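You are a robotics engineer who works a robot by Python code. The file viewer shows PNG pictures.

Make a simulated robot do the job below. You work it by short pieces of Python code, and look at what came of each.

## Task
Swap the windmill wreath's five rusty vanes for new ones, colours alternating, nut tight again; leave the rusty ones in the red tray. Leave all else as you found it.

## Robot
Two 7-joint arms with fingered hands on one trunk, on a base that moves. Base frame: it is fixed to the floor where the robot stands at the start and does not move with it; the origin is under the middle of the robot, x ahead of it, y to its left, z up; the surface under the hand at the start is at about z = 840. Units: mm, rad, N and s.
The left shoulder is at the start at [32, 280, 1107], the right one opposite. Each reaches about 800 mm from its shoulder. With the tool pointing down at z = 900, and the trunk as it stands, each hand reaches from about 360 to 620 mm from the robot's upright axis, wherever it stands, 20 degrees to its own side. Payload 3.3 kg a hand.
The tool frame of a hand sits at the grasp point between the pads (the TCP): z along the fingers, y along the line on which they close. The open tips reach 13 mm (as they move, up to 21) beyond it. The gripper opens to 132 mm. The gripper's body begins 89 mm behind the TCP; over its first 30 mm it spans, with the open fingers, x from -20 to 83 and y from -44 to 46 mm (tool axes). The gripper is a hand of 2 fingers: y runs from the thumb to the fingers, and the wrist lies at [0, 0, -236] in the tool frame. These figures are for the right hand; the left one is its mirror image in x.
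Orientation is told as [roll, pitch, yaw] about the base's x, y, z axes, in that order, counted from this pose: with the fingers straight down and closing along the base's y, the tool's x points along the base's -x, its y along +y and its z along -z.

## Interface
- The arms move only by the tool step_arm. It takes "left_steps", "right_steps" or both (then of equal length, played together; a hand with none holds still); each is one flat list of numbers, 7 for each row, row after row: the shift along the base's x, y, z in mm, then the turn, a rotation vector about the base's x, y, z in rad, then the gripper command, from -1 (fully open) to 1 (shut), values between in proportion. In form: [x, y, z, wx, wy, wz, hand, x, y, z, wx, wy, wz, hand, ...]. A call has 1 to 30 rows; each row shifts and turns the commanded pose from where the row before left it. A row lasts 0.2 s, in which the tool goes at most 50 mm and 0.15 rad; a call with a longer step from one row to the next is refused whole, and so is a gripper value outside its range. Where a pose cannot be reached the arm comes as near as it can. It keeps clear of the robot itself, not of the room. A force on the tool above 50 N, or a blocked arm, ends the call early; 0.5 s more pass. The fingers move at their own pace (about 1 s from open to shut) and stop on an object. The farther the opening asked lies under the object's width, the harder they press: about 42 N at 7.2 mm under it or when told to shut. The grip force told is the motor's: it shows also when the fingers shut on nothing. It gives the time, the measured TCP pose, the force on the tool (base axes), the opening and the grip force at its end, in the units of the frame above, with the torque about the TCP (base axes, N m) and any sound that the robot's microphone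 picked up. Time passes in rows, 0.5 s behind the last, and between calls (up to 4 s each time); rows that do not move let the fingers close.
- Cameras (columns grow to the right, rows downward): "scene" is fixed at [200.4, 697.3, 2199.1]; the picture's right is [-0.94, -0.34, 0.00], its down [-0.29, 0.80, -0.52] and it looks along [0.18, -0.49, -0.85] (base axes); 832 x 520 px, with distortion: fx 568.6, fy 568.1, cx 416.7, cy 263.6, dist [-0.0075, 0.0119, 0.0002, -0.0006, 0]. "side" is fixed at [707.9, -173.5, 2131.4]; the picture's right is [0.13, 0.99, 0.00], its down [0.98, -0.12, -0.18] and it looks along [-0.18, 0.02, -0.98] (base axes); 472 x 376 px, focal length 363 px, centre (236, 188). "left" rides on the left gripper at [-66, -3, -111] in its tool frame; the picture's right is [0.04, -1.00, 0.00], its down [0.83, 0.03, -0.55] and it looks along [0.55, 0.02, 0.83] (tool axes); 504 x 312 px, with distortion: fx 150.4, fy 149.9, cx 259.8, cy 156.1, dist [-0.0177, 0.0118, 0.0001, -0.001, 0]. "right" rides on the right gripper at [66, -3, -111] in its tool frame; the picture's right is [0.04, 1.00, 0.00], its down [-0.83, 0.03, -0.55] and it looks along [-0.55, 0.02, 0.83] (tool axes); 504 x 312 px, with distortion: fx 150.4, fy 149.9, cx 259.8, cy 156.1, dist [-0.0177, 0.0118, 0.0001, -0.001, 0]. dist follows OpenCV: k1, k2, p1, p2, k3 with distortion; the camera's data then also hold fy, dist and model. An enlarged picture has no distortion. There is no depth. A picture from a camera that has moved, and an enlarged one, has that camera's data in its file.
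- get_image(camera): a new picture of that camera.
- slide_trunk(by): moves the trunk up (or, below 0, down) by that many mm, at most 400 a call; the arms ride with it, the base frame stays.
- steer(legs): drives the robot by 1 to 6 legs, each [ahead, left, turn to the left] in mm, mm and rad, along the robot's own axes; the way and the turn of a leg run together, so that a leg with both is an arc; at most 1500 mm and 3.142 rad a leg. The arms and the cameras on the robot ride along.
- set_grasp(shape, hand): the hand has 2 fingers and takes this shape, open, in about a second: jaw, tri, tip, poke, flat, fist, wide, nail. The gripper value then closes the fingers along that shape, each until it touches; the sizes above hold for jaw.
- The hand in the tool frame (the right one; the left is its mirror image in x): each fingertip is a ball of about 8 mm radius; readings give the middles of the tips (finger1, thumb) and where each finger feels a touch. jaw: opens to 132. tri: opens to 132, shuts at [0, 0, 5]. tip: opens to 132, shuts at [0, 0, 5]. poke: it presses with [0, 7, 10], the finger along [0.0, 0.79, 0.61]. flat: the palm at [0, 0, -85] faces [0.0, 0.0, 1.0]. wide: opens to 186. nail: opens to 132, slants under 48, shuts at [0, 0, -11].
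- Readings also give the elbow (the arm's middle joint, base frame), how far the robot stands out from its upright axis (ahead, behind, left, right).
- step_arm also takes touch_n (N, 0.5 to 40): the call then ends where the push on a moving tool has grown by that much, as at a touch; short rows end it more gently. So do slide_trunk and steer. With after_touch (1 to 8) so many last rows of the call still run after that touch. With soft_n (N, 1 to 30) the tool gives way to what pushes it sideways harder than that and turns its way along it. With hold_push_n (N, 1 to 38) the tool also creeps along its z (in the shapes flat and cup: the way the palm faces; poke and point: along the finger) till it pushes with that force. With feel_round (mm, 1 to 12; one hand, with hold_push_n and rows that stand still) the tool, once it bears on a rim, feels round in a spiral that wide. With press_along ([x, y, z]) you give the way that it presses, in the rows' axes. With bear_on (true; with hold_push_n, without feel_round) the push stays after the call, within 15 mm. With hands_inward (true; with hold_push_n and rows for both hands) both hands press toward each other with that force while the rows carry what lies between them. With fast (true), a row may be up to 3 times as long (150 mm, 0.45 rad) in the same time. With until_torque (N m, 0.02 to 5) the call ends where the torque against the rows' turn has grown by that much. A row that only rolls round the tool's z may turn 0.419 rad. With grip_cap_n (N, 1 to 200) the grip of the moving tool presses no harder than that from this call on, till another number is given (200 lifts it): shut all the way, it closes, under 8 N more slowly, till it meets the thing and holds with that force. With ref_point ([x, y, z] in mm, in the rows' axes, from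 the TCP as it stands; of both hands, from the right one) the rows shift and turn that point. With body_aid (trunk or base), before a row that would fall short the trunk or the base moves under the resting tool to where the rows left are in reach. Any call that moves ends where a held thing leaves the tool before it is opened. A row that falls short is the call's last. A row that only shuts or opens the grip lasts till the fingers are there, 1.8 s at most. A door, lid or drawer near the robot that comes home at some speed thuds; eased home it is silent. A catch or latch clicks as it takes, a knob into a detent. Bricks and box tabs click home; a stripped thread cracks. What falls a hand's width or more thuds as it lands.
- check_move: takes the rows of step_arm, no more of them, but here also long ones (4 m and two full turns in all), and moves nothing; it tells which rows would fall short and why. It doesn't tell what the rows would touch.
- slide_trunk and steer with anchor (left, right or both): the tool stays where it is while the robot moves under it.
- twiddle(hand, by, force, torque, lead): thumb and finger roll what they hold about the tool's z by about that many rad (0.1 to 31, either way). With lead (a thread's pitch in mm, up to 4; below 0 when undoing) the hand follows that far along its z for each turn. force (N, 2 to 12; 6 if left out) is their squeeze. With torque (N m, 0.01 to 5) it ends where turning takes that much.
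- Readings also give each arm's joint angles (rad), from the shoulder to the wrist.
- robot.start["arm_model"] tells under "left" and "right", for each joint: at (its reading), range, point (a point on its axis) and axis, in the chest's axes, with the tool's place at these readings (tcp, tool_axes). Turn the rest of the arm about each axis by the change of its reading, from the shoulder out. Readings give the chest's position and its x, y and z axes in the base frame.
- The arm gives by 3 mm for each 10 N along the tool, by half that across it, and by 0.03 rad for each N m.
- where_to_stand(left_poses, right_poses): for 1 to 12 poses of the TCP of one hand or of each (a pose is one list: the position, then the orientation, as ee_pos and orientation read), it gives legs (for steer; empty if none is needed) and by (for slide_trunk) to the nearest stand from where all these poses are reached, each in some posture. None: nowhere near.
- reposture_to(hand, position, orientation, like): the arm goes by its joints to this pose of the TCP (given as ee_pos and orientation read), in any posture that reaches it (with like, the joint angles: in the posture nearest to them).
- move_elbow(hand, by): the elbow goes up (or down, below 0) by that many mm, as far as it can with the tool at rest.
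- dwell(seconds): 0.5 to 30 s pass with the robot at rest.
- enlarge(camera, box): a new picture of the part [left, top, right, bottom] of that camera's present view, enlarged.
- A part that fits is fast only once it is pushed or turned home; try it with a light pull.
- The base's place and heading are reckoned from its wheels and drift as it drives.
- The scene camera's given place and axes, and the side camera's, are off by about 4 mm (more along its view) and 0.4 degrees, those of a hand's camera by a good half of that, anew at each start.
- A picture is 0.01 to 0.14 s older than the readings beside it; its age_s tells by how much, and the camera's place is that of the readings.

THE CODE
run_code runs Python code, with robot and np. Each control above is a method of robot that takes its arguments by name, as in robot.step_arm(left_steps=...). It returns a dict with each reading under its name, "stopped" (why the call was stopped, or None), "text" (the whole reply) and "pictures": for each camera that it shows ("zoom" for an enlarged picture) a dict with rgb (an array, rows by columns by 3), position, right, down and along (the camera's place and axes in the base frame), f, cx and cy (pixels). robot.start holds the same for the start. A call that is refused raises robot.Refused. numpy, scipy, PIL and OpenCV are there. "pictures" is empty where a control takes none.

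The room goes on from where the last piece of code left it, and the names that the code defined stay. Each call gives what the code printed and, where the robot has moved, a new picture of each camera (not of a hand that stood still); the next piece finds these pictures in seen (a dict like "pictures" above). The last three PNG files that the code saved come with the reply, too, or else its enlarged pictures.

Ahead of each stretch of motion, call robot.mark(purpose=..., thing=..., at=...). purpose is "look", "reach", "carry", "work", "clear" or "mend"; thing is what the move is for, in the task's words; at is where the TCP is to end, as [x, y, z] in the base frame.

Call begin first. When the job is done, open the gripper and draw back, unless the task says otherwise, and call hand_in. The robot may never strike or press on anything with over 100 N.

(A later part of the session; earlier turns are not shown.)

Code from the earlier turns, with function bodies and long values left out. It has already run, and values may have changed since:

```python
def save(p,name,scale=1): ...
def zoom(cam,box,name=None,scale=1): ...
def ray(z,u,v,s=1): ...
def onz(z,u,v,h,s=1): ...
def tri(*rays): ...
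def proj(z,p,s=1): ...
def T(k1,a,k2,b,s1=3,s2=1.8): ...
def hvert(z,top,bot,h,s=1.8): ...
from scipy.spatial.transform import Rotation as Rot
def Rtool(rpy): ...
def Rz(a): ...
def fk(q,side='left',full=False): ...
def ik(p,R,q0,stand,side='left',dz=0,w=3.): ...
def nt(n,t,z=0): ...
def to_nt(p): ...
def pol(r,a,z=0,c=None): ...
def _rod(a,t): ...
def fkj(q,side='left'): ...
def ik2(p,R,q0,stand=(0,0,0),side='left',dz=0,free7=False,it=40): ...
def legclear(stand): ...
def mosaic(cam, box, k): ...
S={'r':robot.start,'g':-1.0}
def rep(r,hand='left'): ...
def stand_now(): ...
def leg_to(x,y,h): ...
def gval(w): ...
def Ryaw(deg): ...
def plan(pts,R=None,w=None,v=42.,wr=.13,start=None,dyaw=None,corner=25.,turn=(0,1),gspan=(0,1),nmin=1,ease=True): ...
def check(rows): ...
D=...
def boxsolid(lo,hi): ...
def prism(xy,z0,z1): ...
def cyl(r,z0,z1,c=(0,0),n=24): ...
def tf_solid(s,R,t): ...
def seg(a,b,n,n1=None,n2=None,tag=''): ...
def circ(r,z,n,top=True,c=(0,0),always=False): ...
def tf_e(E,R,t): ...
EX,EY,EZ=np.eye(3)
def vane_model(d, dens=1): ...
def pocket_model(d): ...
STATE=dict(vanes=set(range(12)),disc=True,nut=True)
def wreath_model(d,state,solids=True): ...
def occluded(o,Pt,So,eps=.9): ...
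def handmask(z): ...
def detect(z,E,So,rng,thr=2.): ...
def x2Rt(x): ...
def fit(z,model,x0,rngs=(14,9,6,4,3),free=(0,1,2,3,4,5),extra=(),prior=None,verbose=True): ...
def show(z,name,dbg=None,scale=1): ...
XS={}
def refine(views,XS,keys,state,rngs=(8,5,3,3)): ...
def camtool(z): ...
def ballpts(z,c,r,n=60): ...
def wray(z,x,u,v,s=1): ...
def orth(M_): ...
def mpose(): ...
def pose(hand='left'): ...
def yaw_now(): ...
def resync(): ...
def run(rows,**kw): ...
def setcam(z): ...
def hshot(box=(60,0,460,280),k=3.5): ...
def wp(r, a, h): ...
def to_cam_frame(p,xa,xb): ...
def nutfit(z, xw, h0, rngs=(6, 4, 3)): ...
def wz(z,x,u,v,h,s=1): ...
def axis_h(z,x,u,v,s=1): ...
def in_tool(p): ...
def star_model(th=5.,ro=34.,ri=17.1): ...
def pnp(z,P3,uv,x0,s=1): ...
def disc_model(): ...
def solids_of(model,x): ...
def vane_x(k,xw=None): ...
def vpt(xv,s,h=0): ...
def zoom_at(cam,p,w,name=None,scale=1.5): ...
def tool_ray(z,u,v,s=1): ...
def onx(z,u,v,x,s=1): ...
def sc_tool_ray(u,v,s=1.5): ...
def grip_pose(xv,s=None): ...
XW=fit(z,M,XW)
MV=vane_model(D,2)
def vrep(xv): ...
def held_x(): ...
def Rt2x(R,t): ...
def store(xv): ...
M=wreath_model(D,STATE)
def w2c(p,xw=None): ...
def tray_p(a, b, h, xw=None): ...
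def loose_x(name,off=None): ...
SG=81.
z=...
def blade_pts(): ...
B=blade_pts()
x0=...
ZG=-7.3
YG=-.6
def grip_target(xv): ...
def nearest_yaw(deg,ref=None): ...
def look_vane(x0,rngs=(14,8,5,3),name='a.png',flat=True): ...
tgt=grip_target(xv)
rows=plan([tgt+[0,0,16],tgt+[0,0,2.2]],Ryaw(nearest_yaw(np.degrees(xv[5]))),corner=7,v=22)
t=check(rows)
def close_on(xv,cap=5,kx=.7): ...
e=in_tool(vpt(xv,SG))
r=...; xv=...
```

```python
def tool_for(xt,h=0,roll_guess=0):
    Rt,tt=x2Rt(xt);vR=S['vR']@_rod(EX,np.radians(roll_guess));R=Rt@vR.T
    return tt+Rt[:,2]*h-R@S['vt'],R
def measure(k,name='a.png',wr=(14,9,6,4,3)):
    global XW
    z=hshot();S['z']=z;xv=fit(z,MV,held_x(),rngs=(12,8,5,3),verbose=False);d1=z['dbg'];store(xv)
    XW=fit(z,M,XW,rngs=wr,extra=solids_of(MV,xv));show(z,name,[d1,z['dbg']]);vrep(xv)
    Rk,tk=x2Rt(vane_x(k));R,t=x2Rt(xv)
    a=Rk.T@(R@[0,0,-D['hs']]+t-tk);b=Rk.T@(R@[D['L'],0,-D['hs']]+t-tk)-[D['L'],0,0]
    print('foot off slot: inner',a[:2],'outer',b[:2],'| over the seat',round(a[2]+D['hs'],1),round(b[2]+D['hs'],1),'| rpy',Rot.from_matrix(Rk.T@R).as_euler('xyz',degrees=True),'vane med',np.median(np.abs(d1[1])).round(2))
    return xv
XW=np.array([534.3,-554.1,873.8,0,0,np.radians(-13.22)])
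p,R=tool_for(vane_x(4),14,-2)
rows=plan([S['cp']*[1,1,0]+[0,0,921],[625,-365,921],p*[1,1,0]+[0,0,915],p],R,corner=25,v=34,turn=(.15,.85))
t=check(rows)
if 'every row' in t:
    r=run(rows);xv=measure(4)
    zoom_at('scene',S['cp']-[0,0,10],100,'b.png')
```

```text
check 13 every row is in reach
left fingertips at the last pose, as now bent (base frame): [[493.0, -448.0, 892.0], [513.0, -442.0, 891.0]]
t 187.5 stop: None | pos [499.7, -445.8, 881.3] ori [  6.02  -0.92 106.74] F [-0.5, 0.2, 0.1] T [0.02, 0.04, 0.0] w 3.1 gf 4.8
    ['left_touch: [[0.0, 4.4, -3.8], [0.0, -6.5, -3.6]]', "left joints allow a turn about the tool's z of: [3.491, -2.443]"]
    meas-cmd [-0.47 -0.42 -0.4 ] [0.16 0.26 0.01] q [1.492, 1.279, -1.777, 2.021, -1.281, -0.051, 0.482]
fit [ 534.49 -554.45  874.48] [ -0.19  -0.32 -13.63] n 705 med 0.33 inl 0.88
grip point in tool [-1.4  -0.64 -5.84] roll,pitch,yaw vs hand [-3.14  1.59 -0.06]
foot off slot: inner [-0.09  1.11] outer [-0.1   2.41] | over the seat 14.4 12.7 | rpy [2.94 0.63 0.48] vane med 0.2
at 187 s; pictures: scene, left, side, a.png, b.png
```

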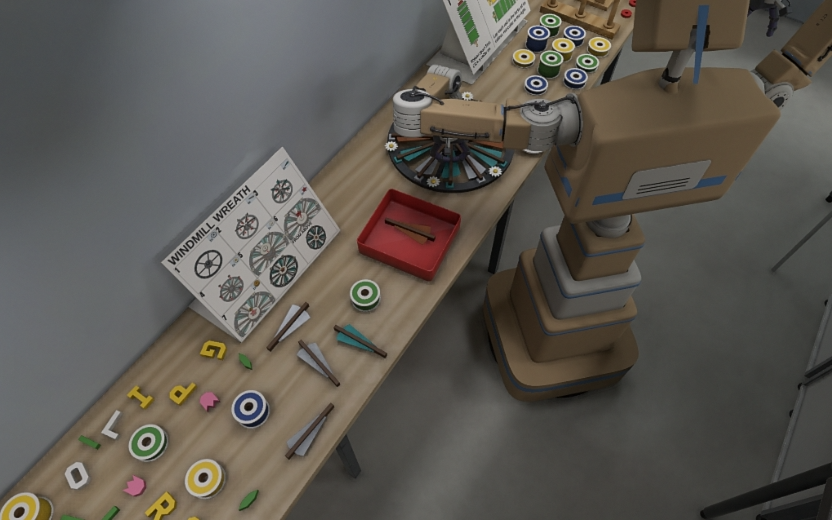

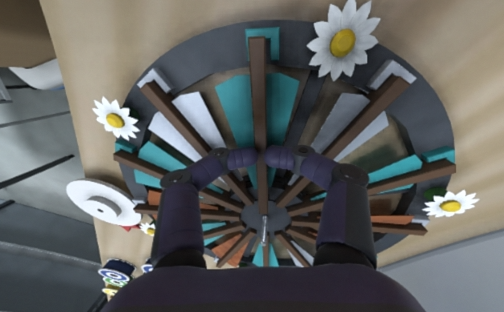

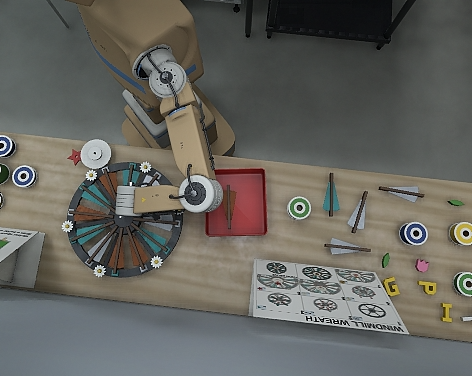

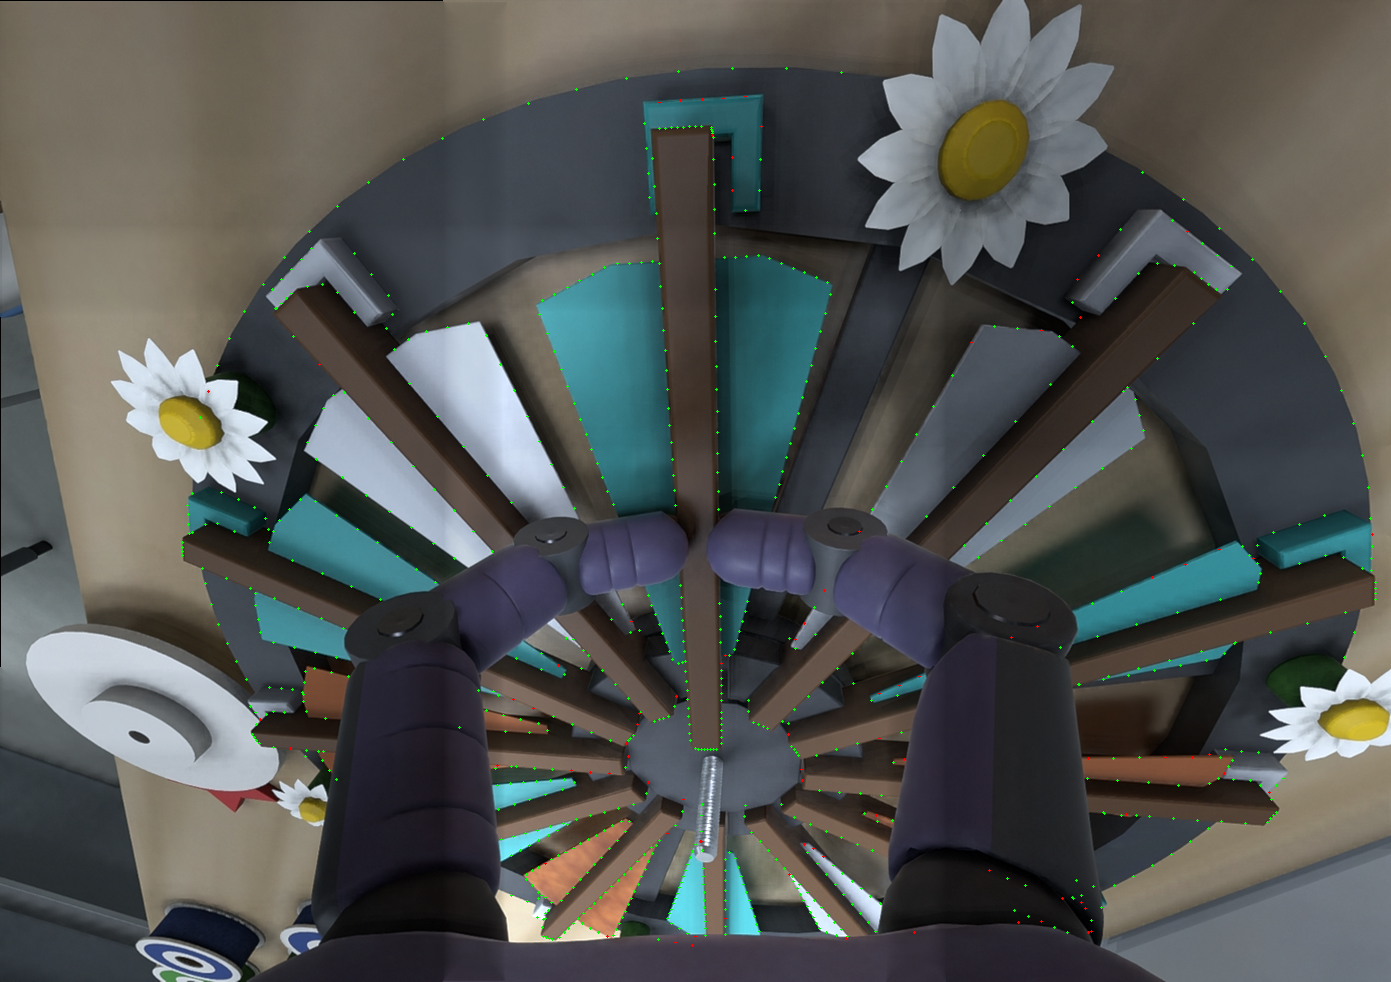

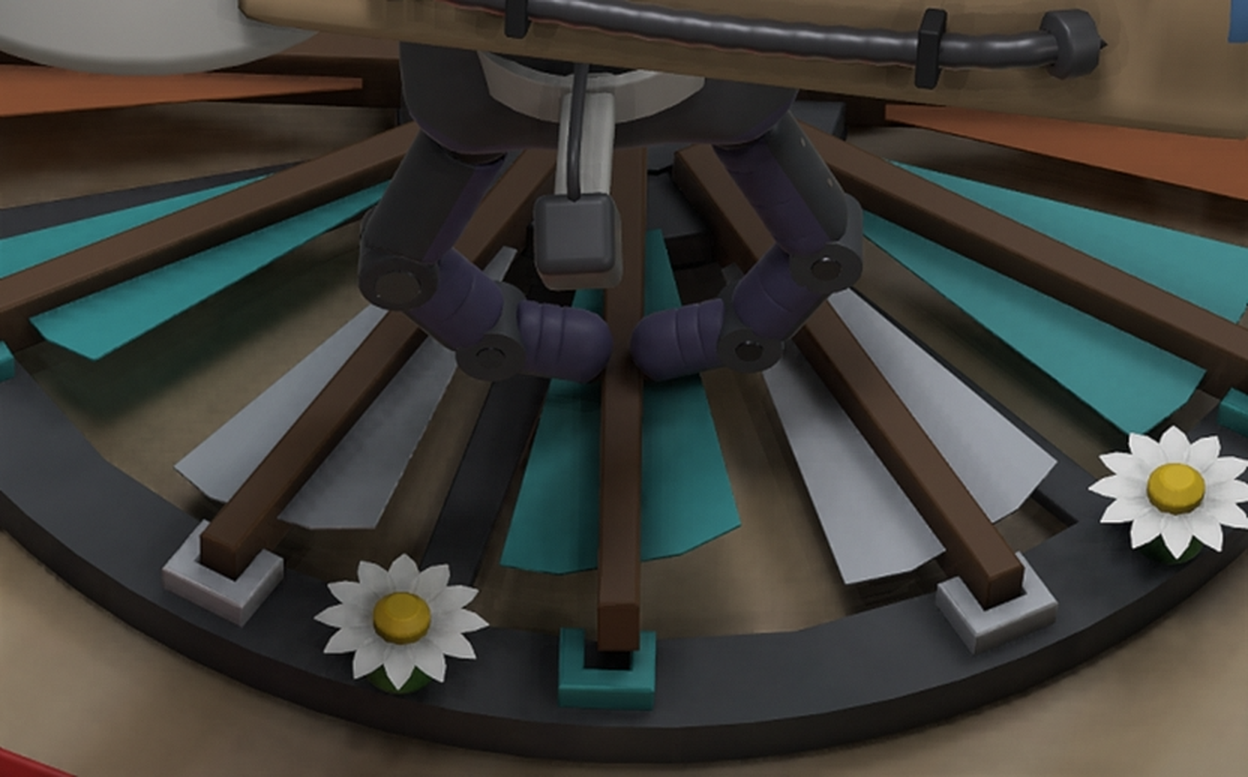

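```python
p,R=tool_for(vane_x(4),10.2)
r=run(plan([p],R,nmin=2));xv=measure(4,wr=(8,5,3))
```

```text
t 188.7 stop: None | pos [500.6, -446.1, 877.5] ori [  3.09  -1.15 106.51] F [-0.2, 0.2, -0.3] T [0.01, -0.01, 0.03] w 3.0 gf 5.0
    ['left_touch: [[0.2, 3.6, -2.9], [0.3, -6.0, -3.8]]', "left joints allow a turn about the tool's z of: [3.491, -2.443]"]
    meas-cmd [-0.76 -1.02 -0.8 ] [-0.23  0.16  0.17] q [1.485, 1.251, -1.784, 2.044, -1.299, -0.11, 0.524]
fit [ 534.11 -554.57  874.41] [  0.2   -0.21 -13.58] n 673 med 0.33 inl 0.87
grip point in tool [-1.42 -0.93 -5.88] roll,pitch,yaw vs hand [-0.53  1.69 -0.04]
foot off slot: inner [-0.05  0.  ] outer [-0.06 -0.06] | over the seat 10.2 8.8 | rpy [ 2.6   0.5  -0.02] vane med 0.26
at 189 s; pictures: scene, left, side, a.png
```

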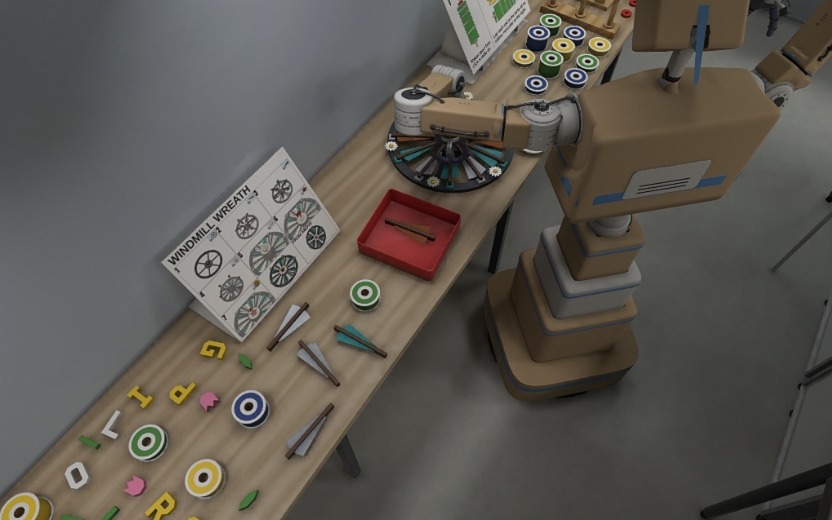

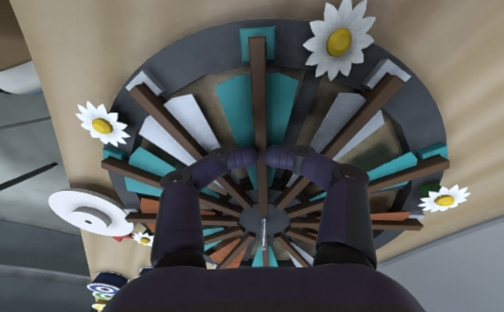

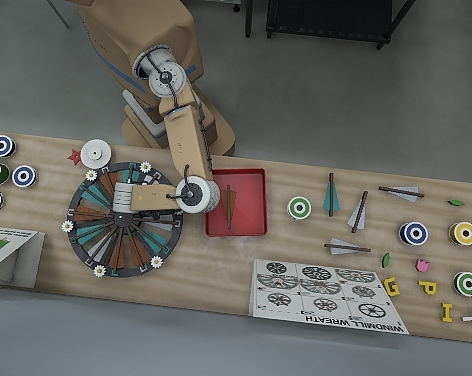

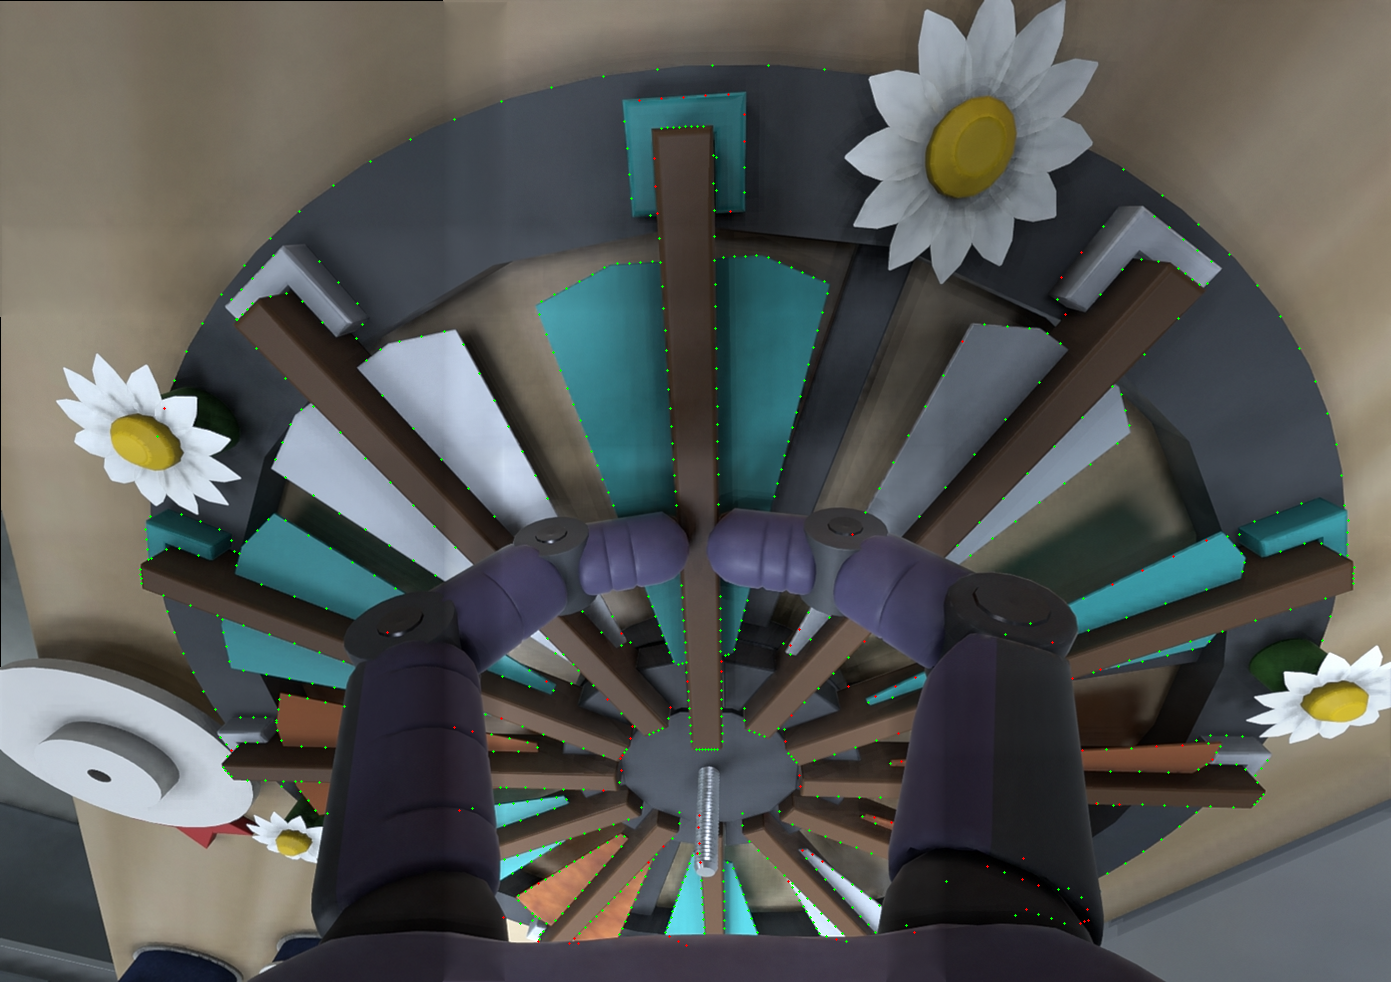

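```python
r=run([[0,0,-2.2,0,0,0,1]]*5,touch_n=2);xv=measure(4,wr=(8,5,3))
zoom_at('scene',S['cp']-[0,0,10],100,'b.png');
```

```text
t 190.5 stop: stopped in row 5 (left hand): the force on the tool changed by as much as was asked; the commanded pose now lies on the row's line, as far along as the tool got | pos [501.0, -445.2, 867.9] ori [  3.09  -1.15 106.51] F [-0.7, 0.2, 1.1] T [-0.02, -0.01, -0.03] w 3.8 gf 5.1
    ['left_touch: [[-0.4, 3.5, -2.5], [-0.1, -6.5, -4.9]]', "left joints allow a turn about the tool's z of: [3.491, -2.443]", "stopped in row 5 (left hand): the force on the tool changed by as much as was asked; the commanded pose now lies on the row's line, as far along as the tool got"]
fit [ 533.55 -554.9   873.9 ] [ -0.03  -0.04 -13.41] n 640 med 0.37 inl 0.83
grip point in tool [-1.43 -0.92 -6.08] roll,pitch,yaw vs hand [ 1.39  1.5  -0.06]
foot off slot: inner [0.14 0.03] outer [ 0.14 -0.13] | over the seat 0.6 -0.2 | rpy [ 4.51  0.31 -0.06] vane med 0.27
at 190 s; pictures: scene, left, side, a.png, b.png
```

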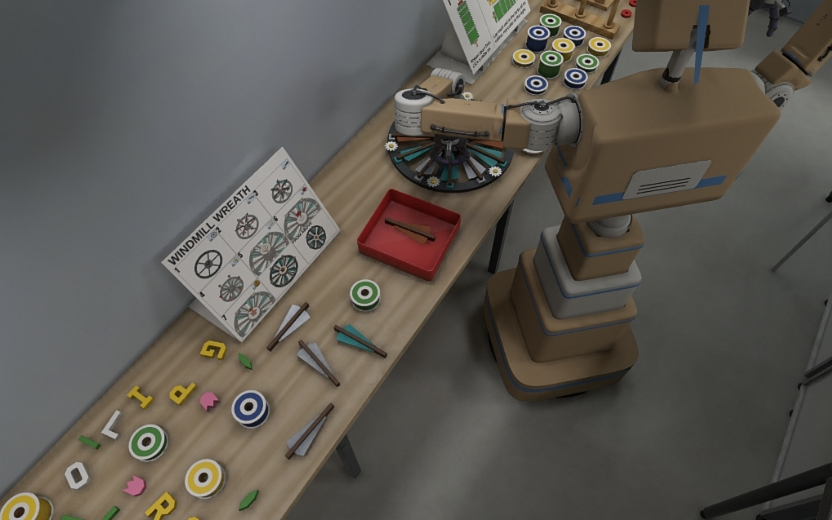

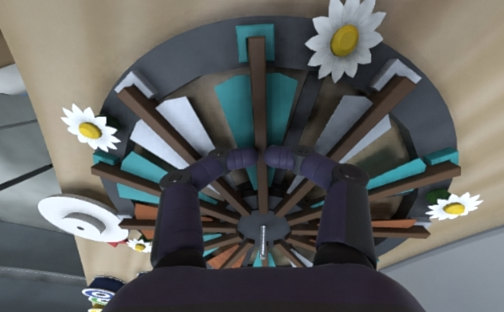

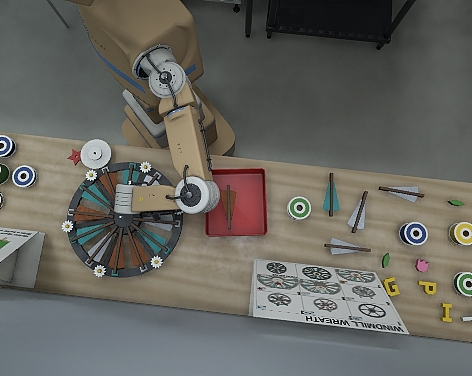

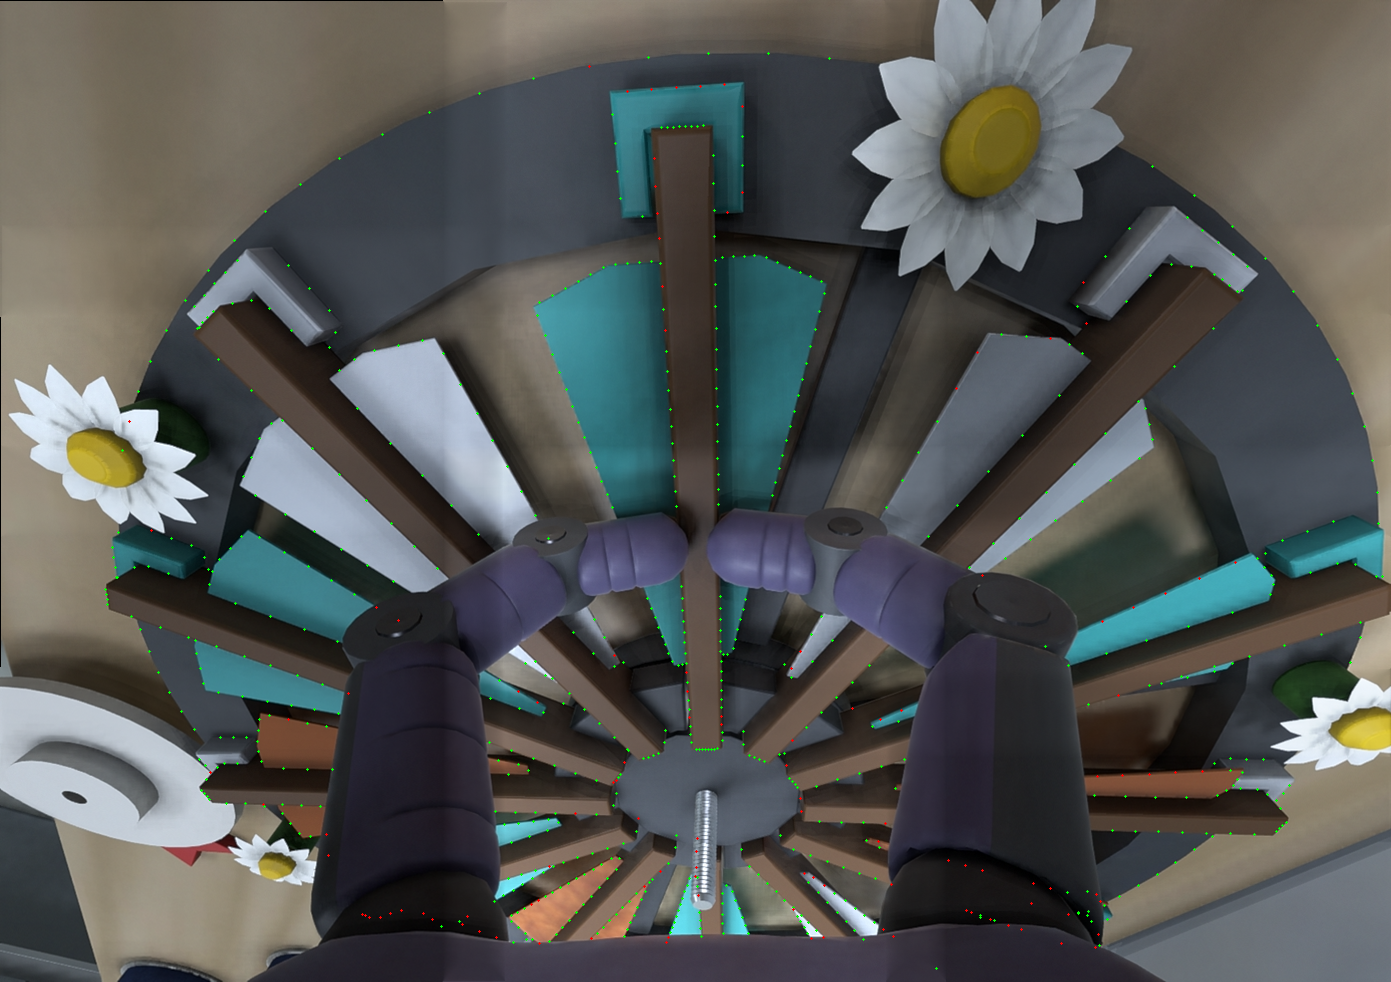

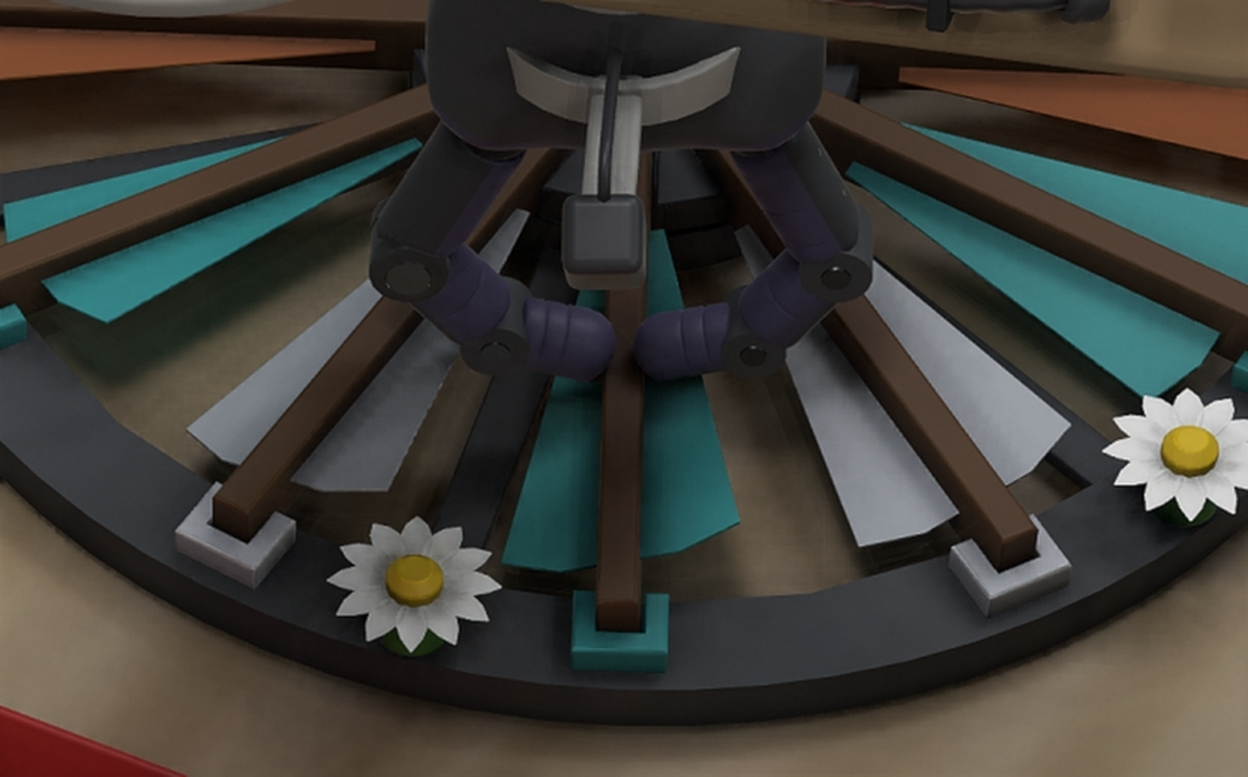

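```python
STATE['vanes']=set(range(12));M=wreath_model(D,STATE)
def flatW():
    global XW
    XW=np.r_[XW[:3],0,0,XW[5]]
def seat_report(z,k,xw):
    xv=fit(z,MV,vane_x(k,xw),rngs=(8,5,3),verbose=False,extra=sum([solids_of(MV,vane_x(j,xw)) for j in STATE['vanes'] if j!=k],[]))
    Rk,tk=x2Rt(vane_x(k,xw));R,t=x2Rt(xv);a=Rk.T@(t-tk);b=Rk.T@(R@[D['L'],0,0]+t-tk)-[D['L'],0,0]
    print('vane',k,'inner',a,'outer',b,'rpy',Rot.from_matrix(Rk.T@R).as_euler('xyz',degrees=True),'n',len(z['dbg'][1]),'med',np.median(np.abs(z['dbg'][1])).round(2))
def goto_rusty(k,yaw,zc=922,via=()):
    global XW
    flatW();xk=vane_x(k);R=Ryaw(nearest_yaw(np.degrees(xk[5]),yaw));tgt=vpt(xk,SG)+[0,0,ZG]-R@np.array([0,YG,0])
    robot.mark(purpose='reach',thing='rusty vane',at=tgt.tolist())
    rows=plan([S['cp']*[1,1,0]+[0,0,zc]]+list(via)+[tgt*[1,1,0]+[0,0,zc],tgt+[0,0,2.6]],R,w=17,corner=24,turn=(.12,.8),v=34)
    t=check(rows)
    if 'every row' not in t: return None
    r=run(rows)
    z=hshot();S['z']=z;XW=fit(z,M,XW);xv=fit(z,MV,vane_x(k),rngs=(5,3));vrep(xv);show(z,'a.png');return xv
robot.mark(purpose='clear',thing='new teal vane',at=(S['cp']+[0,0,50]).tolist())
run([[0,0,0,0,0,0,gval(17)]])
XW[:3]=[534.1,-554.4,873.9];XW[5]=np.radians(-13.4)
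xv=goto_rusty(9,76.7)
zq=mosaic('scene',[378,85,528,200],6);xq=fit(zq,M,XS['scene'],rngs=(4,3));seat_report(zq,4,xq);save(zq,'b.png',1.4)
```

```text
t 191.5 stop: None | pos [501.2, -445.0, 868.2] ori [  3.09  -1.15 106.51] F [0.5, -0.2, 0.1] T [0.0, 0.0, -0.01] w 15.7 gf 0.0
    ['left_mean force: [-0.37, -0.05, 0.71]', "left joints allow a turn about the tool's z of: [3.491, -2.443]"]
    meas-cmd [0.2 0.2 0.3] [0. 0. 0.] q [1.457, 1.246, -1.791, 2.023, -1.271, -0.127, 0.506]
check 11 every row is in reach
left fingertips at the last pose, as now bent (base frame): [[491.0, -662.0, 879.0], [524.0, -670.0, 880.0]]
t 194.2 stop: None | pos [505.8, -667.3, 869.8] ori [ 0.   -0.57 76.43] F [0.2, -0.4, 0.4] T [0.01, 0.01, -0.02] w 16.1 gf 0.1
    ["left joints allow a turn about the tool's z of: [3.142, -3.142]"]
    meas-cmd [-0.95 -0.68  0.6 ] [ 0.56 -0.13 -0.17] q [1.611, 0.433, -2.056, 1.159, -1.147, 0.204, -0.009]
fit [ 534.24 -553.65  873.02] [ -0.4    0.16 -13.38] n 349 med 0.25 inl 0.86
fit [ 526.35 -587.04  874.68] [  0.02  -0.13 256.57] n 181 med 0.34 inl 0.68
grip point in tool [-0.96 -0.59 -5.4 ] roll,pitch,yaw vs hand [  0.12   0.05 179.97]
fit [ 530.76 -539.62  875.37] [  0.1    0.18 -13.17] n 1122 med 0.18 inl 0.93
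vane 4 inner [0.21 0.02 0.19] outer [ 0.21 -0.11 -0.06] rpy [-0.02  0.09 -0.05] n 176 med 0.25
at 194 s; pictures: scene, left, side, a.png, b.png
```

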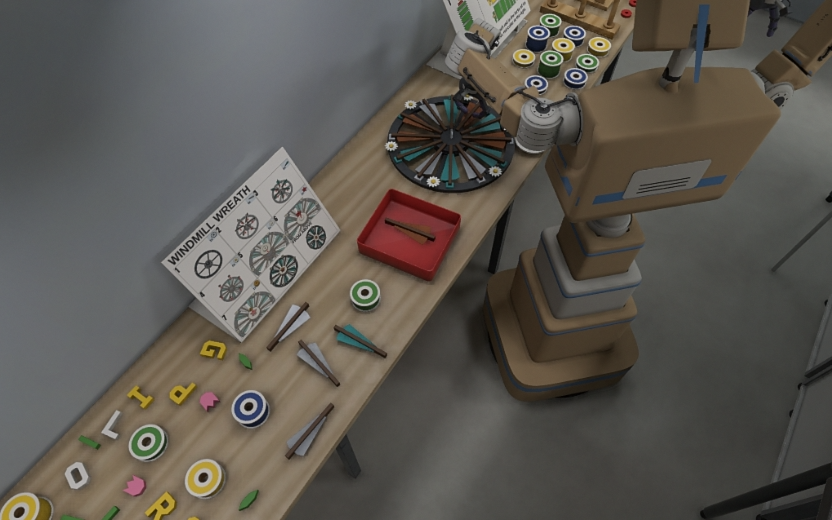

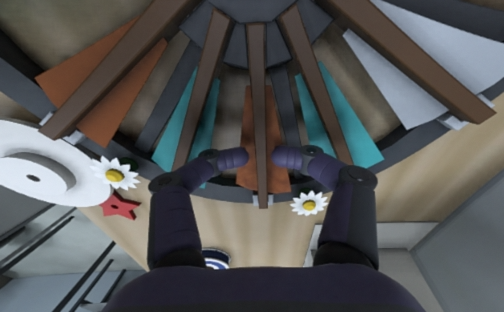

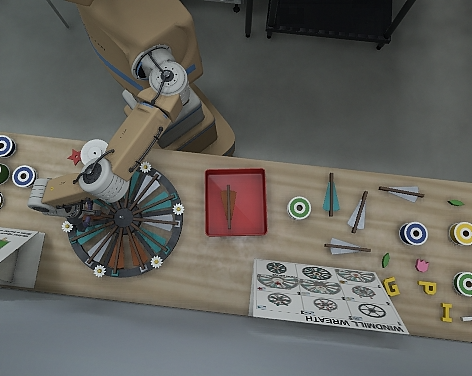

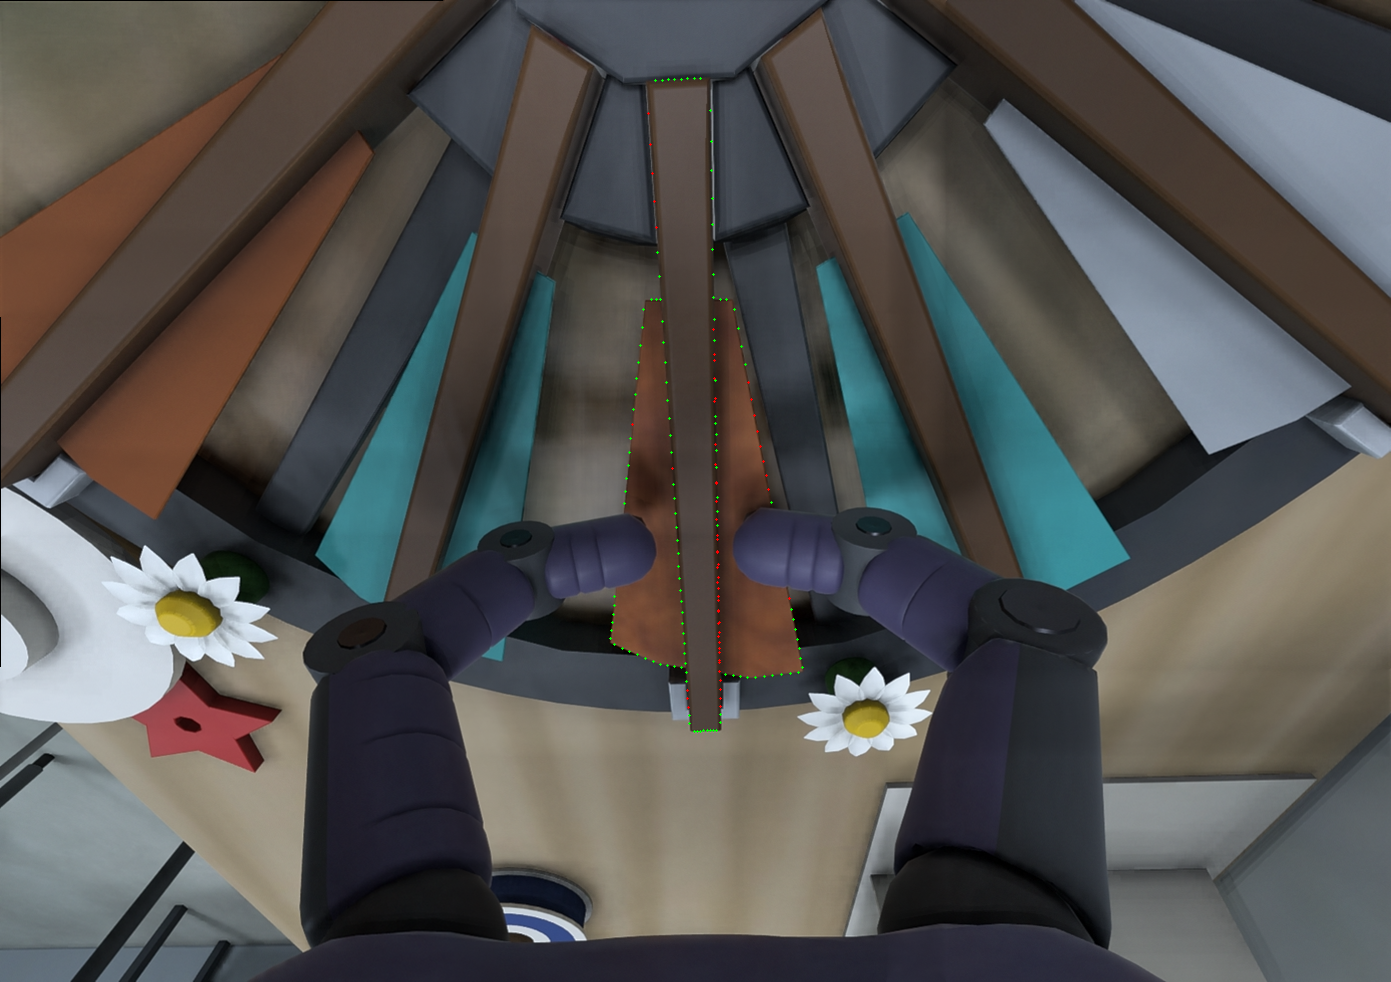

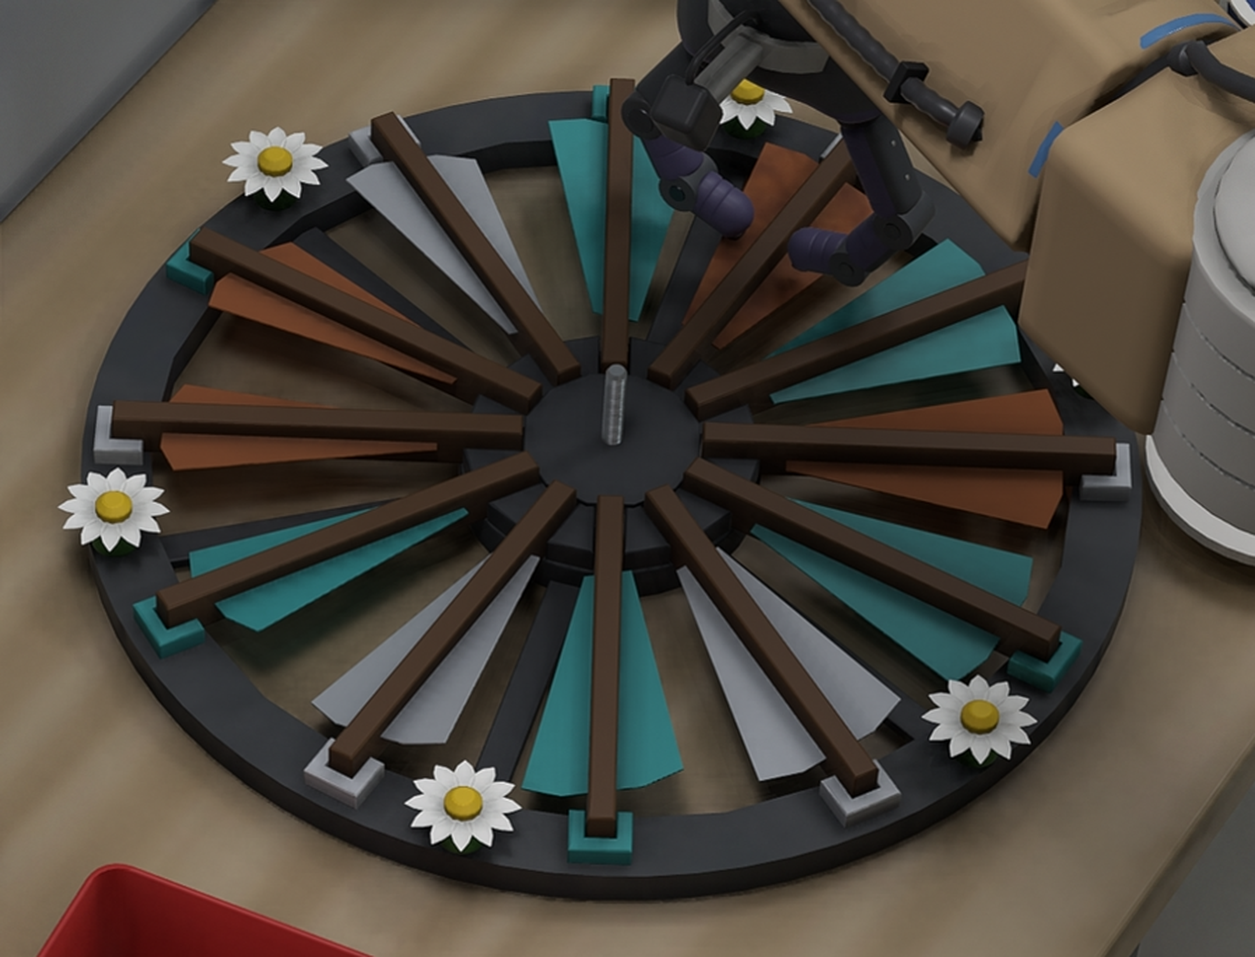

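```python
def take_rusty(k,xv):
    x=np.array(xv);xk=vane_x(k);dz=(vpt(xk,SG)[2]-vpt(xv,SG)[2])*.6;x[2]+=dz
    r=close_on(x)
    xv=look_vane(xv,flat=False);store(xv)
    if in_tool(vpt(xv,SG))[2]<-5.8 and r['left_width']>2.5:
        robot.mark(purpose='carry',thing='rusty vane',at=tray_p(0,0,15).tolist())
        r=run([[0,0,4,0,0,0,1],[0,0,7,0,0,0,1],[0,0,9,0,0,0,1]])
        xv=look_vane(held_x(),flat=False);store(xv)
        STATE['vanes']=set(range(12))-{k}
        return xv
xv=take_rusty(9,xv);M=wreath_model(D,STATE)
```

```text
t 195.5 stop: None | pos [505.9, -666.3, 867.3] ori [ 0.   -0.57 76.55] F [-0.5, 0.5, 0.8] T [-0.02, 0.0, 0.01] w 5.8 gf 4.8
    ['left_touch: [[0.3, 4.2, -4.3], [0.3, -6.3, -5.2]]', "left joints allow a turn about the tool's z of: [3.142, -3.142]"]
    meas-cmd [-1.   -0.34  0.43] [ 0.56 -0.13 -0.05] q [1.606, 0.438, -2.056, 1.161, -1.141, 0.197, -0.007]
fit [ 526.02 -586.85  873.38] [ -0.73   0.34 256.85] n 143 med 0.54 inl 0.56
grip point in tool [-0.4  -0.63 -7.62] roll,pitch,yaw vs hand [  -0.17   -0.78 -179.75]
t 196.5 stop: None | pos [507.0, -665.6, 888.0] ori [-0.11 -0.57 76.55] F [0.5, -0.4, -0.1] T [0.01, 0.01, 0.01] w 4.5 gf 4.9
    ['left_touch: [[-0.1, 3.8, -4.1], [0.1, -6.2, -3.6]]', "left joints allow a turn about the tool's z of: [3.142, -3.142]"]
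    meas-cmd [0.1  0.36 1.13] [ 0.53 -0.24 -0.05] q [1.651, 0.454, -2.039, 1.197, -1.183, 0.208, 0.0]
fit [ 526.59 -587.76  894.09] [   0.29    1.04 -103.44] n 145 med 0.25 inl 0.87
grip point in tool [ 0.37 -0.98 -7.16] roll,pitch,yaw vs hand [ -1.08   0.04 179.96]
at 197 s; pictures: scene, left, side, a.png
```

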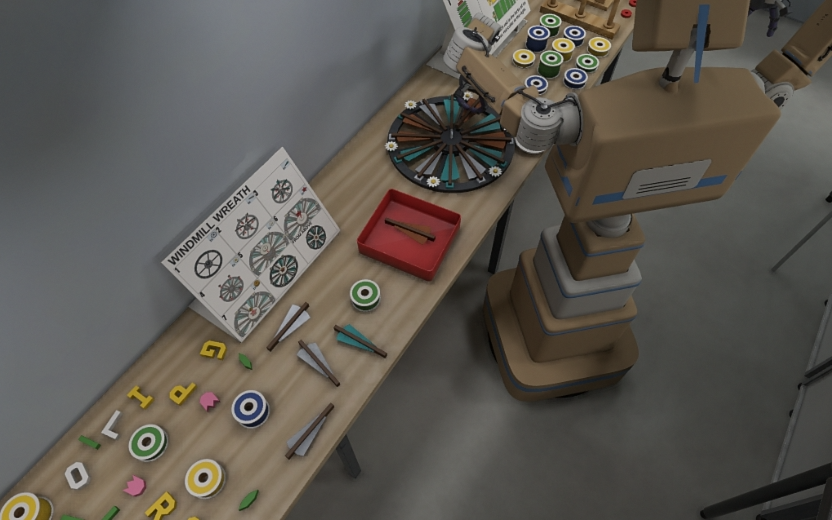

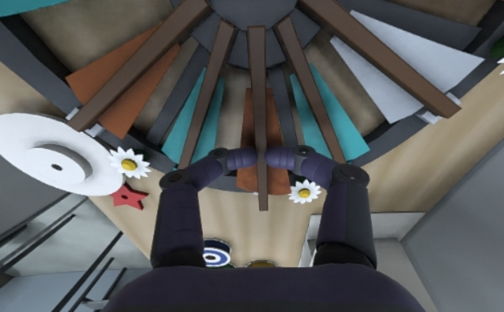

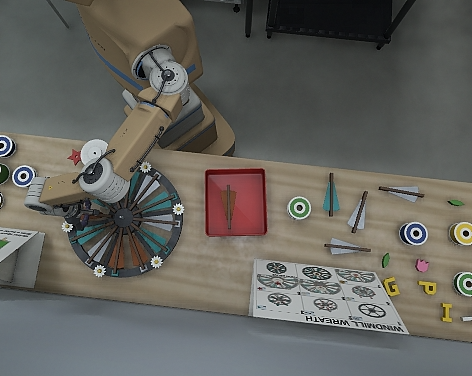

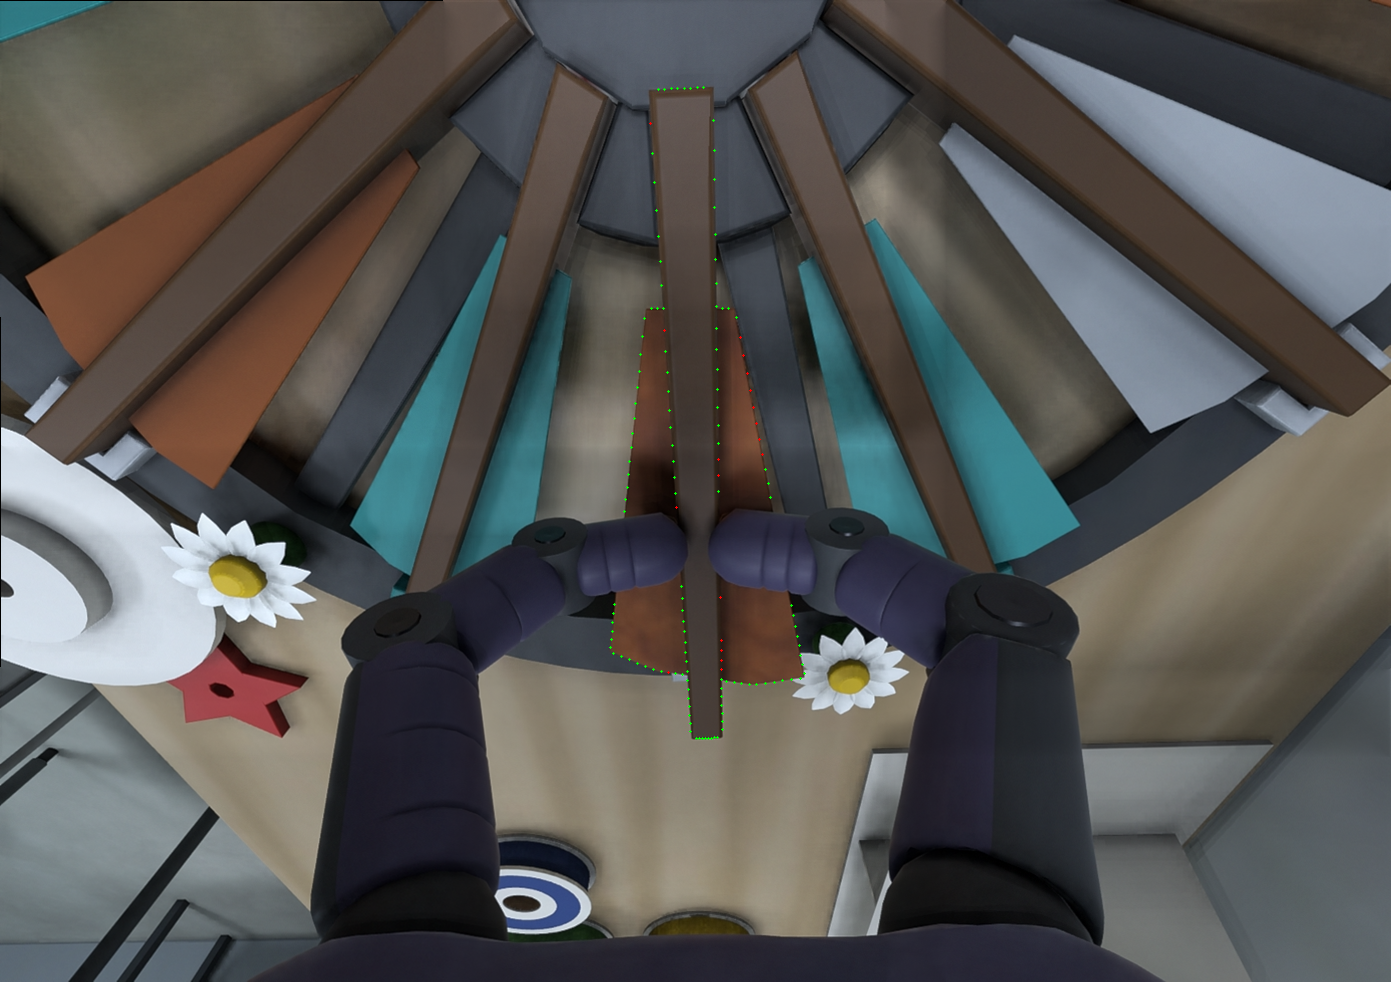

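```python
def to_tray(a,b,layer,yaw,via=([600,-330,924],),zc=925,dyaw=None):
    flatW();p=tray_p(a,b,0);p[2]=856.3+17*layer
    robot.mark(purpose='carry',thing='rusty vane',at=p.tolist())
    rows=plan([S['cp']*[1,1,0]+[0,0,zc]]+[np.array(v,float) for v in via]+[p*[1,1,0]+[0,0,924],p+[0,0,4.5]],Ryaw(yaw),corner=28,turn=(.08,.75),v=38,dyaw=dyaw)
    t=check(rows)
    if 'every row' not in t: return False
    r=run(rows)
    if not r['stopped']: r=run([[0,0,-2.5,0,0,0,1]]*4,touch_n=1.5)
    z=hshot();xv=fit(z,MV,held_x(),rngs=(14,8,5,3));vrep(xv);show(z,'a.png');return True
XW[:3]=[534.1,-554.2,873.8]
to_tray(12,25,0,174.6)
```

```text
check 22 every row is in reach
left fingertips at the last pose, as now bent (base frame): [[545.0, -147.0, 872.0], [547.0, -126.0, 872.0]]
t 201.7 stop: None | pos [547.7, -134.6, 860.5] ori [  0.11  -0.46 174.58] F [0.1, -0.2, 0.0] T [-0.02, 0.03, 0.0] w 3.6 gf 4.8
    ['left_touch: [[0.2, 4.6, -3.5], [-0.3, -6.1, -3.9]]', "left joints allow a turn about the tool's z of: [3.84, -2.443]"]
    meas-cmd [ 1.73  3.99 -0.3 ] [-0.07  0.47 -0.02] q [1.257, 2.138, -1.939, 1.892, -0.909, -0.019, 0.651]
t 203.0 stop: stopped in row 4 (left hand): the force on the tool changed by as much as was asked; the commanded pose now lies on the row's line, as far along as the tool got | pos [546.2, -136.1, 856.7] ori [  0.11  -0.46 174.58] F [-0.6, 0.2, -0.3] T [0.05, -0.01, -0.01] w 3.7 gf 4.6
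    ['left_touch: [[0.2, 4.1, -4.5], [0.1, -6.0, -4.1]]', "left joints allow a turn about the tool's z of: [3.84, -2.443]", "stopped in row 4 (left hand): the force on the tool changed by as much as was asked; the commanded pose now lies on the row's line, as far along as the tool got"]
fit [ 465.42 -128.2   860.06] [ 1.15 -1.44 -5.29] n 167 med 0.37 inl 0.8
grip point in tool [-0.23 -0.38 -5.23] roll,pitch,yaw vs hand [   1.39   -1.78 -179.89]
at 203 s; pictures: scene, left, side, a.png
```

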